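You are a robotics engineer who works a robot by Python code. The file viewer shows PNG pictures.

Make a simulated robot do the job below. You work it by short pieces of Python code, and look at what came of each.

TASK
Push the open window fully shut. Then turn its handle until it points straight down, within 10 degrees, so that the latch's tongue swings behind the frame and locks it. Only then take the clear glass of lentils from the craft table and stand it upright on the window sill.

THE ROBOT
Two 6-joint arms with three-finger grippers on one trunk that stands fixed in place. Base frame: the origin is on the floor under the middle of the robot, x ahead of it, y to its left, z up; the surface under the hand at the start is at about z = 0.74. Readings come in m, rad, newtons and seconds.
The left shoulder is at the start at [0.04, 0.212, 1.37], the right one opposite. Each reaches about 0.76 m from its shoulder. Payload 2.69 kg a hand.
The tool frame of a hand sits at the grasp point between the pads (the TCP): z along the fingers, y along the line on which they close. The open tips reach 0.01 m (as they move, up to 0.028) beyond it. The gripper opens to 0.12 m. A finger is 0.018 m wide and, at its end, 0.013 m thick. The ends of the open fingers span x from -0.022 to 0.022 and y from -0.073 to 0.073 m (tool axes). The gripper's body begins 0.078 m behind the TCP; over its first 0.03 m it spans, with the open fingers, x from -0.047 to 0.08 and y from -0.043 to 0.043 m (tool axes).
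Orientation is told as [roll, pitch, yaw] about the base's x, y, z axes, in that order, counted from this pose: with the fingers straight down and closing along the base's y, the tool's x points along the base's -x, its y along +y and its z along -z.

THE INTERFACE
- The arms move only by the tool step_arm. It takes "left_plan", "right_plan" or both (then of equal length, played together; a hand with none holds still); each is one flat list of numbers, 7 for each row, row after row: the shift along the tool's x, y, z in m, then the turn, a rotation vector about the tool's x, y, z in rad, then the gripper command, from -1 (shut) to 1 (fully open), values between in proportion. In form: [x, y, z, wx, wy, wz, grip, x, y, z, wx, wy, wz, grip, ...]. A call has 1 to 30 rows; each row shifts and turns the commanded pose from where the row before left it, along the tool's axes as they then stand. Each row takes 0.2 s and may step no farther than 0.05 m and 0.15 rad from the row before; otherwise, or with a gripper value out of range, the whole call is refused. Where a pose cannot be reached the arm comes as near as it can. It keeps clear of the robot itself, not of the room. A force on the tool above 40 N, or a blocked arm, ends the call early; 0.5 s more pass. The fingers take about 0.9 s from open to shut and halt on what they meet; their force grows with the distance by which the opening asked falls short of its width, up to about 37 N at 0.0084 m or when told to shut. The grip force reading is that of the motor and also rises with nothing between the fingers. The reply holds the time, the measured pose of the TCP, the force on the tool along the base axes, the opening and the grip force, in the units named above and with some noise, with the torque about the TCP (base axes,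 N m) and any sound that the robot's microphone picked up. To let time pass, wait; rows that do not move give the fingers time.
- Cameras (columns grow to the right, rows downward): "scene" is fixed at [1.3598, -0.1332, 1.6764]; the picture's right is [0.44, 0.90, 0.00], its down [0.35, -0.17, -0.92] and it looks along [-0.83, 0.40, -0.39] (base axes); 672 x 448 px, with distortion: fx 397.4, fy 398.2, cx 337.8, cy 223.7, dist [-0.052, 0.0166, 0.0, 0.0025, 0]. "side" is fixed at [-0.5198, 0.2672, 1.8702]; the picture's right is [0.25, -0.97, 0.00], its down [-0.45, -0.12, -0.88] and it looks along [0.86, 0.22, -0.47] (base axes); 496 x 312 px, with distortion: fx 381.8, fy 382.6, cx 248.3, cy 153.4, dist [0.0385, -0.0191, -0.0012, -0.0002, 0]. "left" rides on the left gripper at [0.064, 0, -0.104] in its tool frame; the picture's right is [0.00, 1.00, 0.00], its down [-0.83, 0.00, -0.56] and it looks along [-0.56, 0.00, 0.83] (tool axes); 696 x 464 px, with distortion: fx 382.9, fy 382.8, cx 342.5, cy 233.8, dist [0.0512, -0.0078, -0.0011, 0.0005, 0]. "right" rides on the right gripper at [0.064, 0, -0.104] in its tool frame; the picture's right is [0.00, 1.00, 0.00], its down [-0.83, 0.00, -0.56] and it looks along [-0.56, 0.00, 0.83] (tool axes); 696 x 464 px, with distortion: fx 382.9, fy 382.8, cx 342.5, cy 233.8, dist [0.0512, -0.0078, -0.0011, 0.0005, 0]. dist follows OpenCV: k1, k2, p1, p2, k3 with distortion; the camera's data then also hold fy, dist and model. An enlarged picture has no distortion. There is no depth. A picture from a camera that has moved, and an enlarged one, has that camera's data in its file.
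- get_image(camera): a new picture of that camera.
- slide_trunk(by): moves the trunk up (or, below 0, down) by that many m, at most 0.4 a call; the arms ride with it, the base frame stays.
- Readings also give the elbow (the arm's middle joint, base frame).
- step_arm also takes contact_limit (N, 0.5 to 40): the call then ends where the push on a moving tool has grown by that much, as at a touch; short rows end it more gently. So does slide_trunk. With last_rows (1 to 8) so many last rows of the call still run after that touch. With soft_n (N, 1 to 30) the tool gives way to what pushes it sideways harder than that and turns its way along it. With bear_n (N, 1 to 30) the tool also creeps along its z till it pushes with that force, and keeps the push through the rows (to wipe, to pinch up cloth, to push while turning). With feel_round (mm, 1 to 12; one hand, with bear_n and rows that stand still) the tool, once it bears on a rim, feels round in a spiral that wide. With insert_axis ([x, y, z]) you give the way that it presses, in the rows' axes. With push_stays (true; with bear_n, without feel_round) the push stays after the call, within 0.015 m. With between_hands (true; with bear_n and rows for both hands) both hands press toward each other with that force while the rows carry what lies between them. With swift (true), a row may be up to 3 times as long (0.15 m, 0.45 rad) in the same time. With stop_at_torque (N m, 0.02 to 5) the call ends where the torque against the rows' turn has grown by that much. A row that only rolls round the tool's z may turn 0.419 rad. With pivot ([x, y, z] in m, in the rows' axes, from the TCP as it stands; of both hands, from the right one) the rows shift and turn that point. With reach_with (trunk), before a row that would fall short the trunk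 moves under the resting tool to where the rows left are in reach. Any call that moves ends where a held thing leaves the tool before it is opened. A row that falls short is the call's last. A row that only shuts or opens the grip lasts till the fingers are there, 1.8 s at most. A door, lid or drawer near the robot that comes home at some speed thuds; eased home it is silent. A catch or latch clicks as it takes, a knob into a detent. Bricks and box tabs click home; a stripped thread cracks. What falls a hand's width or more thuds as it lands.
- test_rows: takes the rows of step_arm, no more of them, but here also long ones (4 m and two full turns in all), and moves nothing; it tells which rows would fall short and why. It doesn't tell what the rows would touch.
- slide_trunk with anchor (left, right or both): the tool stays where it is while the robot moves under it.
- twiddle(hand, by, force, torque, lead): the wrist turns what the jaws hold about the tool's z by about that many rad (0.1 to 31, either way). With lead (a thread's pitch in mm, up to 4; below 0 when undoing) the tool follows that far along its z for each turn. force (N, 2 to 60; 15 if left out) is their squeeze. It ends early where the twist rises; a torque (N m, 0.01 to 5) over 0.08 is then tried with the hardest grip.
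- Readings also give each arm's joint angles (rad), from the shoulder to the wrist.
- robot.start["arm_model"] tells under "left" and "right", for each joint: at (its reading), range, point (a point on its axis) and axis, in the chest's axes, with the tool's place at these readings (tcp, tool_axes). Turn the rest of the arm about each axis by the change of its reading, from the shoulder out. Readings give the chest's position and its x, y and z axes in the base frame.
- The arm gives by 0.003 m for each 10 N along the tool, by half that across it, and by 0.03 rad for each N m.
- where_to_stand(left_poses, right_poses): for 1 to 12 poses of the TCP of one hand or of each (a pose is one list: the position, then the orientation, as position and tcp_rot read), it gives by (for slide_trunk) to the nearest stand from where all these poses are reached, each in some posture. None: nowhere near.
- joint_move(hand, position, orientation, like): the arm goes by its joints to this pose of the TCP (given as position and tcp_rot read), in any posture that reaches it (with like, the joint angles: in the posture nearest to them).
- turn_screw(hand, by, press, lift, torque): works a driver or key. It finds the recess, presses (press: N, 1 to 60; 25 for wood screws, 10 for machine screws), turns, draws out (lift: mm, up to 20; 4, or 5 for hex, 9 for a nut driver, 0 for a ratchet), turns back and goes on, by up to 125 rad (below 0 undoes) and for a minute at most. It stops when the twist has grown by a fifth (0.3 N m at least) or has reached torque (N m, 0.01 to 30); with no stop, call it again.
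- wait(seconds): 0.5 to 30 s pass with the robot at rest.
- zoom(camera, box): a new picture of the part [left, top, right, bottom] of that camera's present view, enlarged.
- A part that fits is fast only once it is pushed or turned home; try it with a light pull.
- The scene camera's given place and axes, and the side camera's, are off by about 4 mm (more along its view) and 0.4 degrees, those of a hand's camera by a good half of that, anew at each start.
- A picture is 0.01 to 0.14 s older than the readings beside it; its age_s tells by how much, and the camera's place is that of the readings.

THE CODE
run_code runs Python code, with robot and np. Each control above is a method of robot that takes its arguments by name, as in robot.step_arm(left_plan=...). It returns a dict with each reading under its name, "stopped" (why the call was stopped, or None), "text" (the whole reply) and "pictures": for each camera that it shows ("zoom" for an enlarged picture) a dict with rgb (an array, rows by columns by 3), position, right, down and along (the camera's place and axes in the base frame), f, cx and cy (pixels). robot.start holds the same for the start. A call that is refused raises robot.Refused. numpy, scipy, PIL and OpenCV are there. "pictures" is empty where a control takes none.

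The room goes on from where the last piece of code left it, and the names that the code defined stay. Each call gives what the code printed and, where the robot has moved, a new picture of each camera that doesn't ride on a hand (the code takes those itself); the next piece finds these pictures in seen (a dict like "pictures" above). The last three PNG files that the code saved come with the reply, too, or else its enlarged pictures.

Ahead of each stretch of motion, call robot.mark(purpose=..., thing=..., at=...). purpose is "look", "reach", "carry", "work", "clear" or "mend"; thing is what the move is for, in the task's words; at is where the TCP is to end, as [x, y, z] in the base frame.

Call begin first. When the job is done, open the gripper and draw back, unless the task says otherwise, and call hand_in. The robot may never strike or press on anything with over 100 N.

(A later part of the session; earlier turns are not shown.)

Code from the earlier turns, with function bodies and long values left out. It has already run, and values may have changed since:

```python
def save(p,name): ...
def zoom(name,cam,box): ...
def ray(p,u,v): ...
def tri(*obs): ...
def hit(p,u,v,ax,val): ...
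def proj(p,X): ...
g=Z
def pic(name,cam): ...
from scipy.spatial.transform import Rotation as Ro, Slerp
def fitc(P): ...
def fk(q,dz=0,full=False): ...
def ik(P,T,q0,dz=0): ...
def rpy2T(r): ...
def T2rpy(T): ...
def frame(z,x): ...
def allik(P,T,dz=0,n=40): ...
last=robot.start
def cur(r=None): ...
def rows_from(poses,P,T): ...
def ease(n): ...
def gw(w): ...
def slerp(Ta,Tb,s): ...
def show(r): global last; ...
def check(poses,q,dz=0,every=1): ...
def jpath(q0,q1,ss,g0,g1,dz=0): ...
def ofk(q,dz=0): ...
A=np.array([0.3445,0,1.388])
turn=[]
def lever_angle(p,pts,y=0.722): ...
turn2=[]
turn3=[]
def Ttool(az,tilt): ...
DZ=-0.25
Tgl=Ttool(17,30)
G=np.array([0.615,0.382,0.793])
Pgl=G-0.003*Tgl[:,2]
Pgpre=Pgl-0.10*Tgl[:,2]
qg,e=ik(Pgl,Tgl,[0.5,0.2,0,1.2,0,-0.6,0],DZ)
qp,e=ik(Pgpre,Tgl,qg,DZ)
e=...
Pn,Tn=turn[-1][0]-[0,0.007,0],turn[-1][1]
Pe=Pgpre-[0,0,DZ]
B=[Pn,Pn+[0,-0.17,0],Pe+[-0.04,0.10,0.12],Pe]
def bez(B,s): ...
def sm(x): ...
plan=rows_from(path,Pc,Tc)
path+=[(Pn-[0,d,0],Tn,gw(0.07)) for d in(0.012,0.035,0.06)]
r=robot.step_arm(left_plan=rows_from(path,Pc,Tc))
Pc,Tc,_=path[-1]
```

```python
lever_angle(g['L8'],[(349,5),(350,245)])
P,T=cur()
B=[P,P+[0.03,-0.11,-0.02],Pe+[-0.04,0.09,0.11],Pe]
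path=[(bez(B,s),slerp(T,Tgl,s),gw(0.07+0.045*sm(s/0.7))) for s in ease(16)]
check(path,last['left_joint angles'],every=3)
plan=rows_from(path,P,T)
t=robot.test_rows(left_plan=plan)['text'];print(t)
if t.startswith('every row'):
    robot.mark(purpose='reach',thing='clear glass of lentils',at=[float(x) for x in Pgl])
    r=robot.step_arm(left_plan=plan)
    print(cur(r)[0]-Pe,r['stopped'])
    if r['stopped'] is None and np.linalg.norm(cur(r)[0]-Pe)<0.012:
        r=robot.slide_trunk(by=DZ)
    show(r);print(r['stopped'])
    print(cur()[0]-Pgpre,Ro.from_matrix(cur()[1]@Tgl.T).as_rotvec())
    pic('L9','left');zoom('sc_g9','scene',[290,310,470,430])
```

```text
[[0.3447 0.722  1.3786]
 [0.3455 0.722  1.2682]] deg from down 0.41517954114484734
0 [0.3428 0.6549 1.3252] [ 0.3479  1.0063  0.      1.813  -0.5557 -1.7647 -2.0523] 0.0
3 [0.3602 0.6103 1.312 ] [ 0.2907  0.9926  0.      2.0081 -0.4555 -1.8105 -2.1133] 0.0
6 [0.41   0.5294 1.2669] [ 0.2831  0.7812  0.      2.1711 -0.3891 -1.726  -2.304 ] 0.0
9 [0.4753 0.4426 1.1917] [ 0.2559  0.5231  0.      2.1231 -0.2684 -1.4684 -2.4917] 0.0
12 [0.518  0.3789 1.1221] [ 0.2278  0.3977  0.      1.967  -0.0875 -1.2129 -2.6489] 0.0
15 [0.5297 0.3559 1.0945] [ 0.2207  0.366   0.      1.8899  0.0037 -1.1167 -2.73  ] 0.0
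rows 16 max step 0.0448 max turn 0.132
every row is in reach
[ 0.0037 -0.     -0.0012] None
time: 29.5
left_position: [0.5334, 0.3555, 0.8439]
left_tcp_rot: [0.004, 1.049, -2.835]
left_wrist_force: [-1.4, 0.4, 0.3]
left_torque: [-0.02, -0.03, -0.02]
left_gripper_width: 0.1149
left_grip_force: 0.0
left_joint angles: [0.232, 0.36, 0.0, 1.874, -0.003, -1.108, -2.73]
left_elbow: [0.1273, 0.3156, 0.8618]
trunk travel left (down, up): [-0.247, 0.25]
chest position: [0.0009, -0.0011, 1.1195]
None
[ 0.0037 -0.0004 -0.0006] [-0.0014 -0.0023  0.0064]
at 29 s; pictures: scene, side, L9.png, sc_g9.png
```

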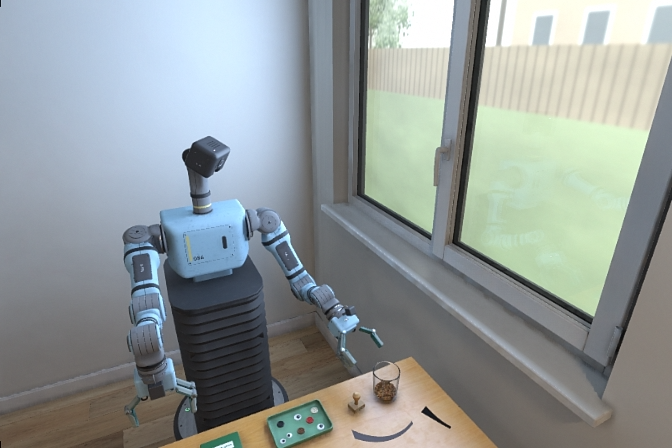

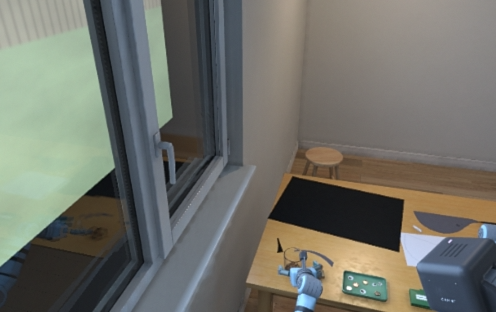

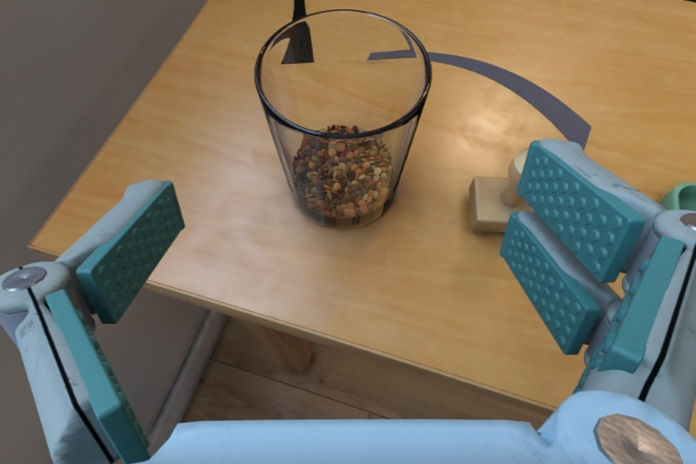

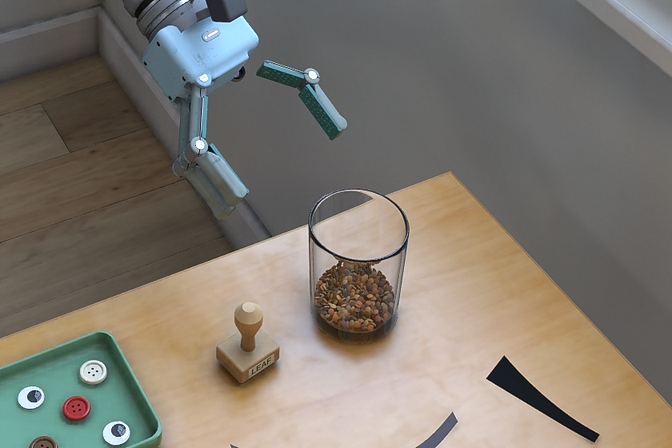

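```python
for zr in(0.829,0.833,0.837): print(zr,fitc([hit(g['L9'],u,v,2,zr) for u,v in[(254,74),(432,72),(342,9),(342,139),(275,119),(412,117)]]))
print('base',[hit(g['L9'],u,v,2,0.742) for u,v in[(343,229),(294,200),(392,198)]])
print('stamp',[hit(g['L9'],u,v,2,0.76) for u,v in[(472,177),(475,222)]],[hit(g['L0_glass'],u,v,2,0.76) for u,v in[(106,172),(117,252),(25,271),(12,190)]])
print('black a',tri((g['sc_glass'],505,339),(g['si_glass'],145,102),(g['L0_glass'],462,408)),'corner',tri((g['sc_glass'],426,65),(g['si_glass'],6,234),(g['L9'],27,246)))
for X in ([0.6219,0.2804,0.7985],[0.6219,0.2804,0.787],[0.605,0.303,0.762],[0.635,0.299,0.762]): print(Tgl.T@(np.array(X)-Pgl))
```

```text
0.829 (array([0.6154, 0.3811]), 0.0404)
0.833 (array([0.6108, 0.3797]), 0.0391)
0.837 (array([0.6064, 0.3784]), 0.0378)
base [array([0.5803, 0.3703, 0.742 ]), array([0.591 , 0.4064, 0.742 ]), array([0.6109, 0.3468, 0.742 ])]
stamp [array([0.6276, 0.304 , 0.76  ]), array([0.5975, 0.2977, 0.76  ])] [array([0.6026, 0.2944, 0.76  ]), array([0.6333, 0.3011, 0.76  ]), array([0.6407, 0.2636, 0.76  ]), array([0.6092, 0.257 , 0.76  ])]
black a (array([0.7057, 0.4647, 0.7431]), [0.0024, 0.0006, 0.0019]) corner (array([0.516 , 0.5498, 0.741 ]), [0.0034, 0.0007, 0.0033])
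[-0.0068  0.0992 -0.0198]
[-0.0167  0.0992 -0.014 ]
[-0.0432  0.0726 -0.0098]
[-0.0294  0.0852  0.014 ]
at 29 s; pictures: none, as the robot has not moved
```

```python
G=np.array([0.615,0.3812,0.794]);Pgl=G-0.003*Tgl[:,2]
P,T=cur()
path=[(P+(Pgl-P)*s,slerp(T,Tgl,s),gw(0.115-0.009*min(1,2*s))) for s in ease(7)]+[(Pgl,Tgl,gw(0.088)),(Pgl,Tgl,gw(0.071))]
robot.mark(purpose='reach',thing='clear glass of lentils',at=[float(x) for x in Pgl])
r=robot.step_arm(left_plan=rows_from(path,P,T));show(r);print(r['stopped'])
print(cur()[0]-Pgl,Ro.from_matrix(cur()[1]@Tgl.T).as_rotvec())
pic('L10','left');zoom('sc_g10','scene',[325,335,445,415])
```

```text
rows 9 max step 0.0214 max turn 0.0015
time: 32.3
left_position: [0.6112, 0.382, 0.7958]
left_tcp_rot: [-0.002, 1.05, -2.854]
left_wrist_force: [0.3, -0.9, 1.1]
left_mean force: [-0.05, -0.63, 0.39]
left_torque: [0.07, 0.0, -0.03]
left_gripper_width: 0.0765
left_grip_force: 17.9
left_joint angles: [0.464, 0.302, 0.0, 1.304, 0.005, -0.757, -2.838]
left_elbow: [0.1907, 0.2993, 0.8821]
left joints allow a turn about the tool's z of: [0.175, -5.76]
trunk travel left (down, up): [-0.247, 0.25]
chest position: [-0.001, 0.0, 1.1204]
None
[-0.0013  0.0016  0.0003] [ 0.0018 -0.0024 -0.0074]
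at 32 s; pictures: scene, side, L10.png, sc_g10.png
```

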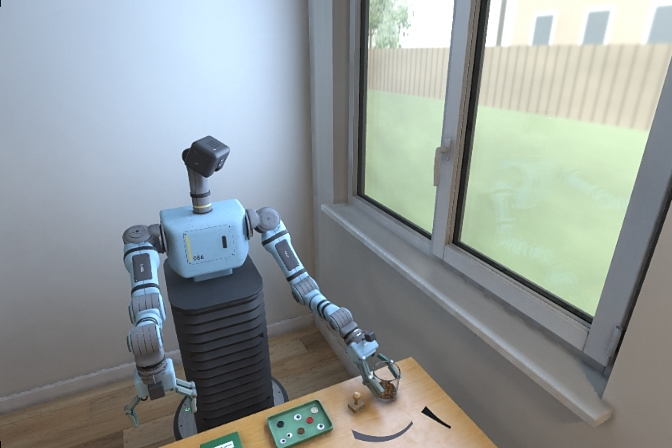

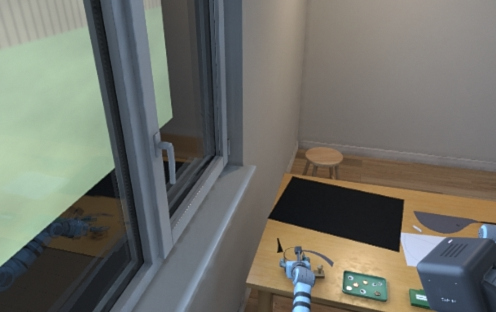

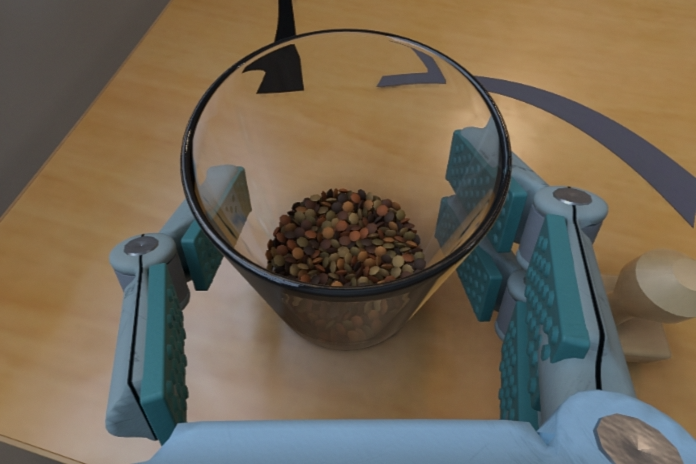

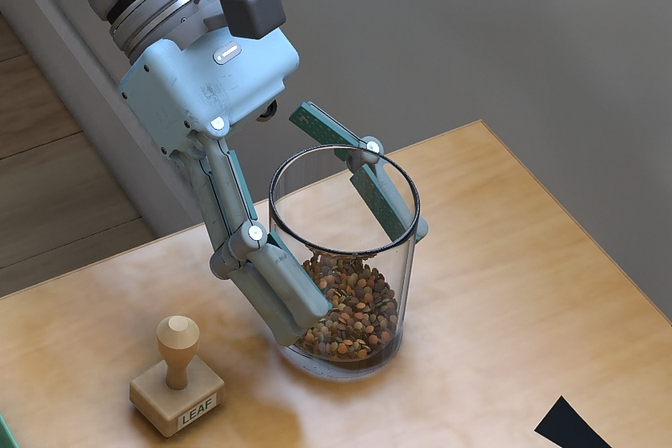

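```python
P,T=cur();P_pick,T_pick=P.copy(),T.copy()
Ps=np.array([0.44,0.700,1.030])
B=[P,np.array([0.60,0.385,1.03]),np.array([0.49,0.60,1.12]),Ps]
GR=gw(0.0678)
path=[(bez(B,s),Ro.from_rotvec([0,0,np.radians(63)*sm((s-0.08)/0.92)]).as_matrix()@T,GR) for s in ease(24)]
check(path,last['left_joint angles'],DZ,every=2)
plan=rows_from(path,P,T)
ok=all(p[2]-0.054>0.974 for p,_,_ in path if p[1]>0.575)
t=robot.test_rows(left_plan=plan)['text'];print(t,ok)
if ok and t.startswith('every row'):
    robot.mark(purpose='carry',thing='clear glass of lentils',at=[0.44,0.70,1.007])
    r=robot.step_arm(left_plan=plan);show(r);print(r['stopped'])
    print(cur()[0]-Ps,Ro.from_matrix(cur()[1]@path[-1][1].T).as_rotvec())
    pic('L11','left');zoom('sc_g11','scene',[385,215,520,305]);zoom('si_g11','side',[140,180,270,262])
```

```text
0 [0.6111 0.3821 0.7988] [ 0.4642  0.3067  0.      1.3157  0.015  -0.7685 -2.8431] 0.0
2 [0.6095 0.3832 0.8219] [ 0.4724  0.3259  0.      1.3944  0.0373 -0.8552 -2.8491] 0.0
4 [0.6047 0.3894 0.8637] [ 0.4992  0.3729  0.      1.5151  0.0852 -1.0022 -2.8538] 0.0
6 [0.5945 0.4057 0.9164] [ 0.5565  0.4379  0.      1.6331  0.1108 -1.1861 -2.8179] 0.0
8 [0.5773 0.4358 0.9704] [ 0.6456  0.5023  0.      1.7106  0.0807 -1.3832 -2.7472] 0.0
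10 [0.5536 0.4792 1.0165] [ 0.7537  0.5543  0.      1.7177 -0.0098 -1.5558 -2.6778] 0.0
12 [0.5262 0.5312 1.0483] [ 0.8557  0.5982  0.      1.6448 -0.1382 -1.6598 -2.6207] 0.0
14 [0.4988 0.5842 1.0629] [ 0.93    0.6461  0.      1.5158 -0.2532 -1.6826 -2.5578] 0.0
16 [0.475  0.6306 1.0624] [ 0.9671  0.6994  0.      1.3769 -0.3166 -1.6497 -2.4863] 0.0
18 [0.4572 0.6657 1.0522] [ 0.9666  0.752   0.      1.271  -0.3245 -1.5942 -2.4232] 0.0
20 [0.446  0.6881 1.0395] [ 0.9406  0.7957  0.      1.2135 -0.2984 -1.542  -2.3805] 0.0
22 [0.4406 0.6987 1.0311] [ 0.916   0.8213  0.      1.1922 -0.2723 -1.5107 -2.3597] 0.0
23 [0.44 0.7  1.03] [ 0.9122  0.8247  0.      1.19   -0.2683 -1.5065 -2.3572] 0.0
rows 24 max step 0.0341 max turn 0.1168
every row is in reach True
time: 38.1
left_position: [0.4406, 0.6995, 1.0318]
left_tcp_rot: [-0.006, 1.042, -1.76]
left_wrist_force: [0.1, 1.0, -2.4]
left_torque: [-0.03, -0.03, -0.02]
left_gripper_width: 0.0765
left_grip_force: 36.5
left_joint angles: [0.916, 0.826, 0.0, 1.189, -0.265, -1.511, -2.363]
left_elbow: [0.2145, 0.4288, 1.0219]
left joints allow a turn about the tool's z of: [0.524, -5.236]
trunk travel left (down, up): [-0.247, 0.25]
chest position: [0.0006, 0.0012, 1.1216]
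None
[ 0.0006 -0.0005  0.0018] [-0.0075  0.0035 -0.0021]
at 38 s; pictures: scene, side, L11.png, sc_g11.png, si_g11.png
```

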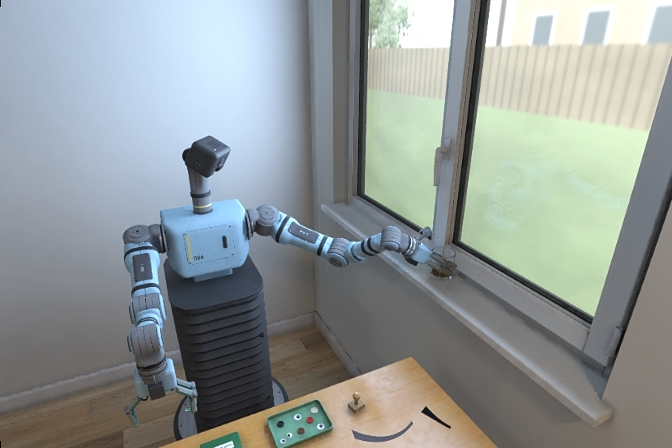

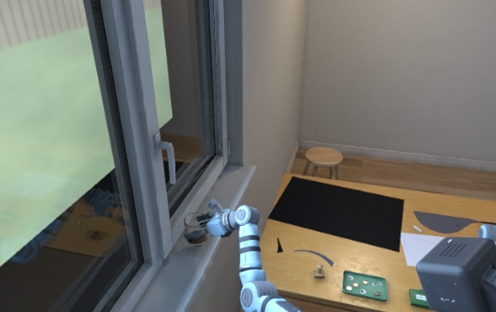

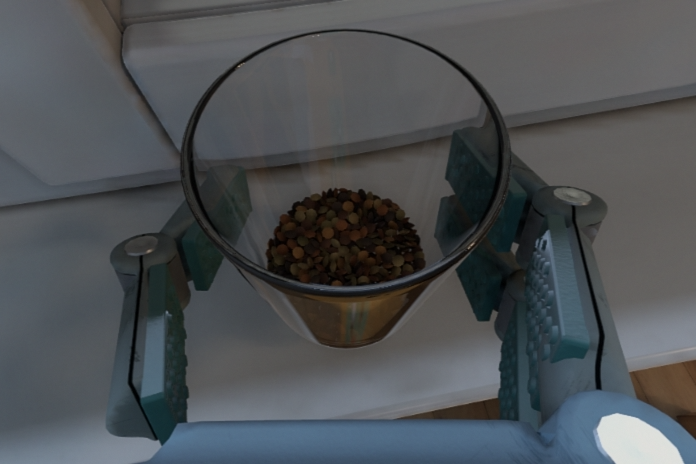

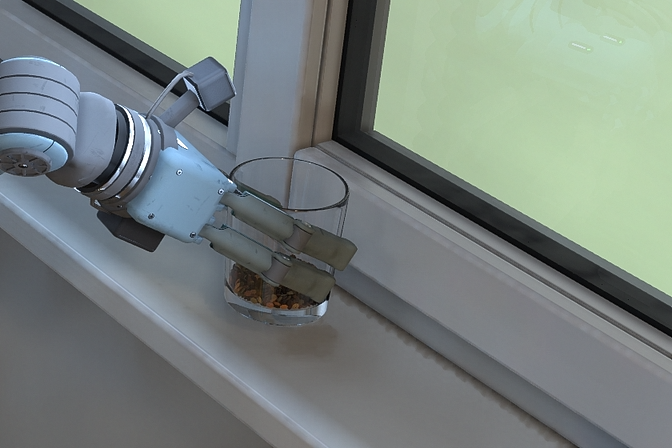

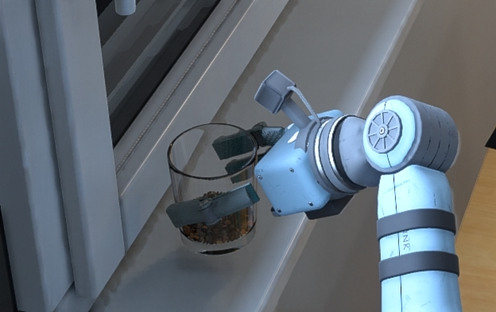

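```python
e=[hit(g['L11'],u,v,2,0.953) for u,v in[(400,400),(690,350)]];print('edge',e,'foot',[hit(g['L11'],u,v,2,0.953) for u,v in[(0,207),(690,98)]])
P,T=cur();Tt=path[-1][1]
if max(x[1] for x in e)<0.655:
    ds=[0.005,0.010,0.015,0.019,0.021,0.023,0.025,0.027,0.029,0.031,0.033]
    down=[(P-[0,0,d],slerp(T,Tt,min(1,d/0.015)),GR) for d in ds]
    r=robot.step_arm(left_plan=rows_from(down,P,T),contact_limit=4);show(r);print(r['stopped'])
    pic('L12','left');zoom('sc_g12','scene',[385,215,520,305]);zoom('si_g12','side',[140,180,270,262])
```

```text
edge [array([0.4552, 0.6473, 0.953 ]), array([0.5877, 0.6452, 0.953 ])] foot [array([0.2668, 0.7821, 0.953 ]), array([0.6708, 0.7822, 0.953 ])]
rows 11 max step 0.005 max turn 0.0028
time: 40.4
left_position: [0.4404, 0.6985, 1.0068]
left_tcp_rot: [-0.003, 1.05, -1.749]
left_wrist_force: [0.1, 0.2, -2.0]
left_torque: [-0.01, 0.01, -0.03]
left_gripper_width: 0.0765
left_grip_force: 36.1
left_joint angles: [0.852, 0.817, 0.0, 1.185, -0.267, -1.478, -2.3]
left_elbow: [0.209, 0.4251, 1.0123]
left joints allow a turn about the tool's z of: [0.698, -5.236]
trunk travel left (down, up): [-0.247, 0.25]
chest position: [0.0005, 0.0009, 1.1216]
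stopped in row 9 (left hand): the force on the tool changed by as much as was asked; the commanded pose now lies on the row's line, as far along as the tool got
stopped in row 9 (left hand): the force on the tool changed by as much as was asked; the commanded pose now lies on the row's line, as far along as the tool got
at 40 s; pictures: scene, side, L12.png, sc_g12.png, si_g12.png
```

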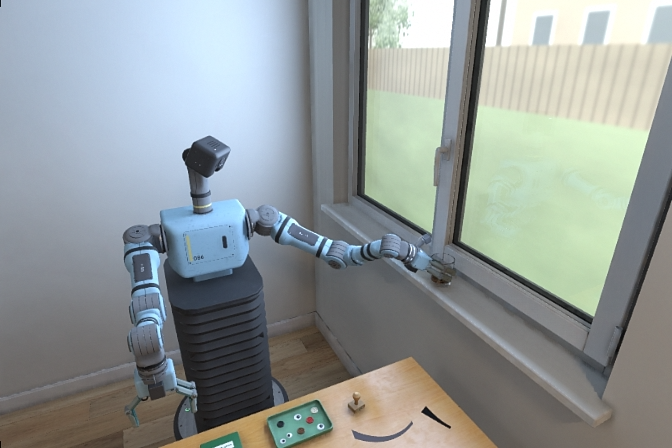

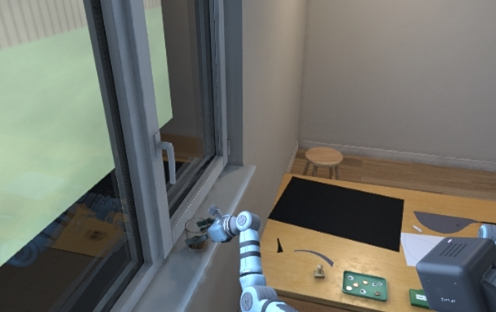

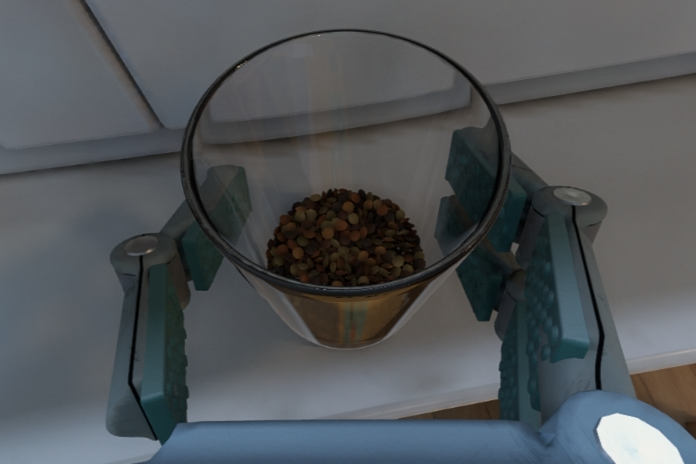

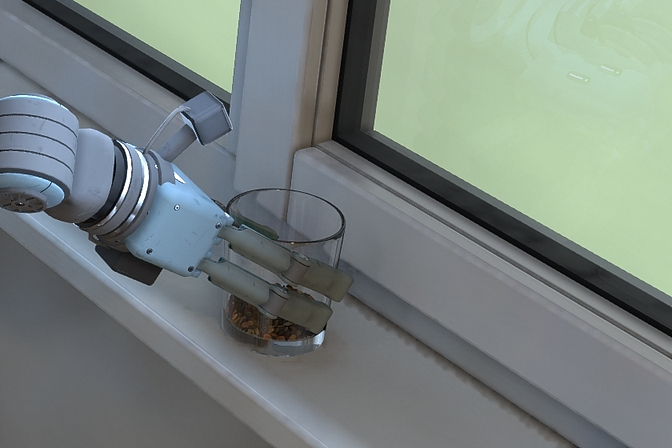

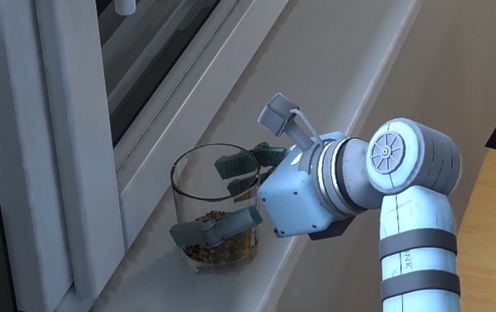

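```python
P,T=cur()
P1=P-[0,0,0.0007]
path=[(P1,T,GR),(P1,T,gw(0.09)),(P1,T,gw(0.115))]+[(P1-0.16*s*T[:,2]+[0,0,0.02*s*s],T,1.0) for s in ease(8)]
check(path,last['left_joint angles'],DZ,every=5)
robot.mark(purpose='clear',thing='clear glass of lentils',at=[float(x) for x in path[-1][0]])
r=robot.step_arm(left_plan=rows_from(path,P,T));show(r);print(r['stopped'])
pic('L13','left');zoom('sc_g13','scene',[340,130,580,300]);zoom('si_g13','side',[140,180,270,262])
```

```text
0 [0.4404 0.6985 1.0061] [ 0.8488  0.8195  0.      1.1918 -0.264  -1.4826 -2.2996] 0.0
5 [0.433  0.6563 1.0326] [ 0.8283  0.7969  0.      1.4167 -0.2827 -1.691  -2.3369] 0.0
9 [0.4172 0.567  1.1012] [ 0.9783  0.6117  0.      1.6945 -0.5499 -2.0071 -2.5922] 0.0046
10 [0.4163 0.5618 1.1057] [ 0.9942  0.5911  0.      1.6929 -0.5809 -2.0071 -2.6114] 0.0077
rows 11 max step 0.0331 max turn 0.0
time: 43.3
left_position: [0.4162, 0.574, 1.0969]
left_tcp_rot: [-0.001, 1.055, -1.75]
left_wrist_force: [-0.1, -0.4, -0.2]
left_torque: [-0.03, 0.02, -0.01]
left_gripper_width: 0.1197
left_grip_force: 0.1
left_joint angles: [0.956, 0.639, 0.0, 1.705, -0.513, -2.011, -2.571]
left_elbow: [0.2473, 0.3838, 1.0066]
left hand out of reach, approached as far as the arm can: row 10 (row 10: joint 5 at its end (1 is at the shoulder); short by 0.006 m and 0.0 rad)
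left joints allow a turn about the tool's z of: [0.349, -5.585]
trunk travel left (down, up): [-0.247, 0.25]
chest position: [0.0003, 0.0008, 1.1216]
None
at 43 s; pictures: scene, side, L13.png, sc_g13.png, si_g13.png
```

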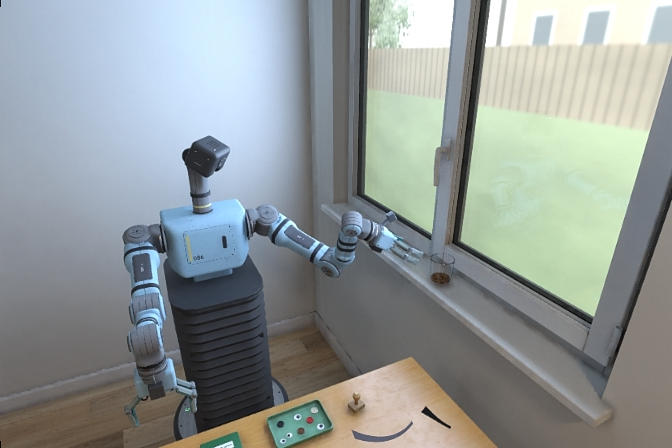

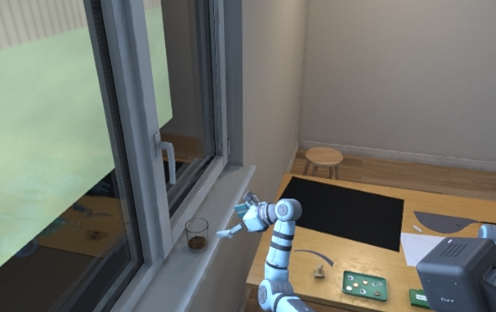

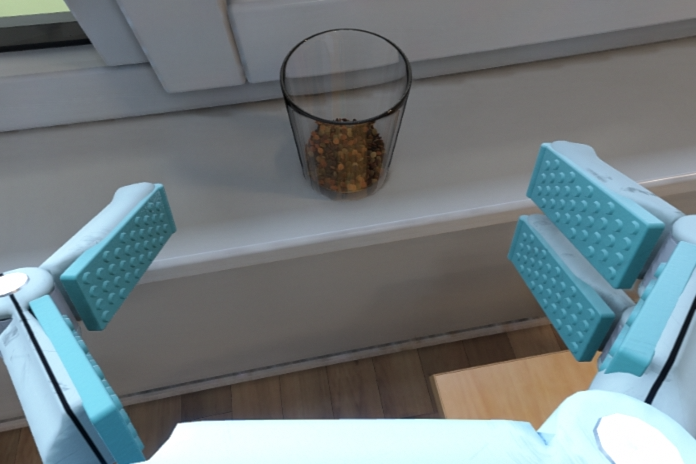

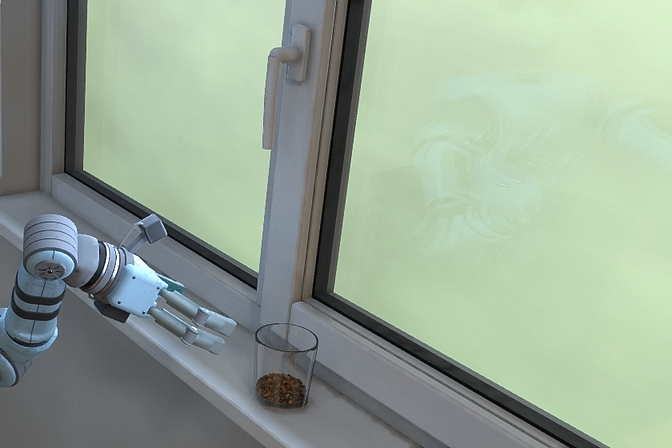

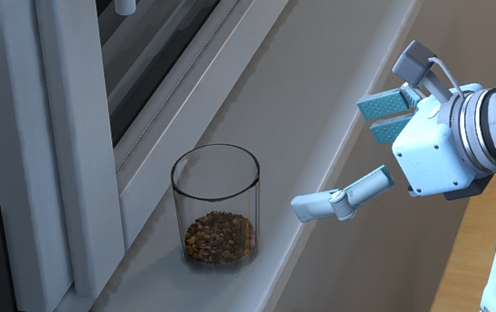

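```python
lever_angle(g['sc_g13'],[(274,62),(268,147)],0.724)
zoom('si_t','side',[245,140,496,312]);pic('R13','right');zoom('sc_t','scene',[170,330,500,448])
```

```text
[[0.341  0.724  1.3861]
 [0.3457 0.724  1.2756]] deg from down 2.435547019042798
at 43 s; pictures: si_t.png, R13.png, sc_t.png
```

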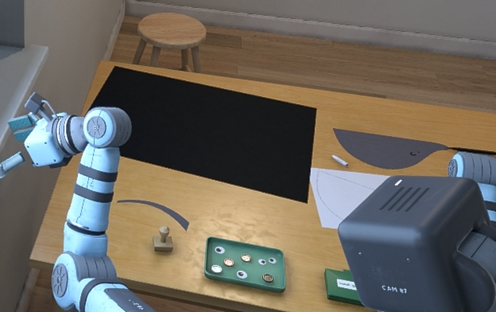

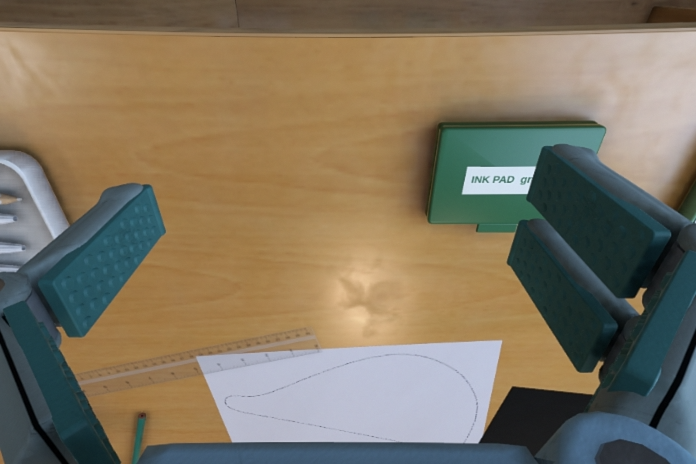

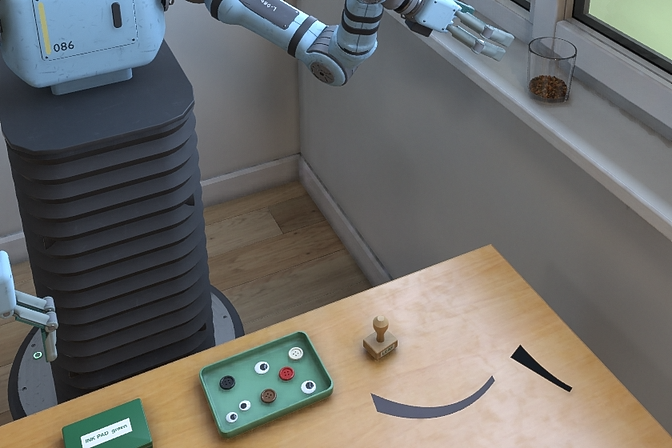

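Request:
hand_in()

```text
Handed in.
```

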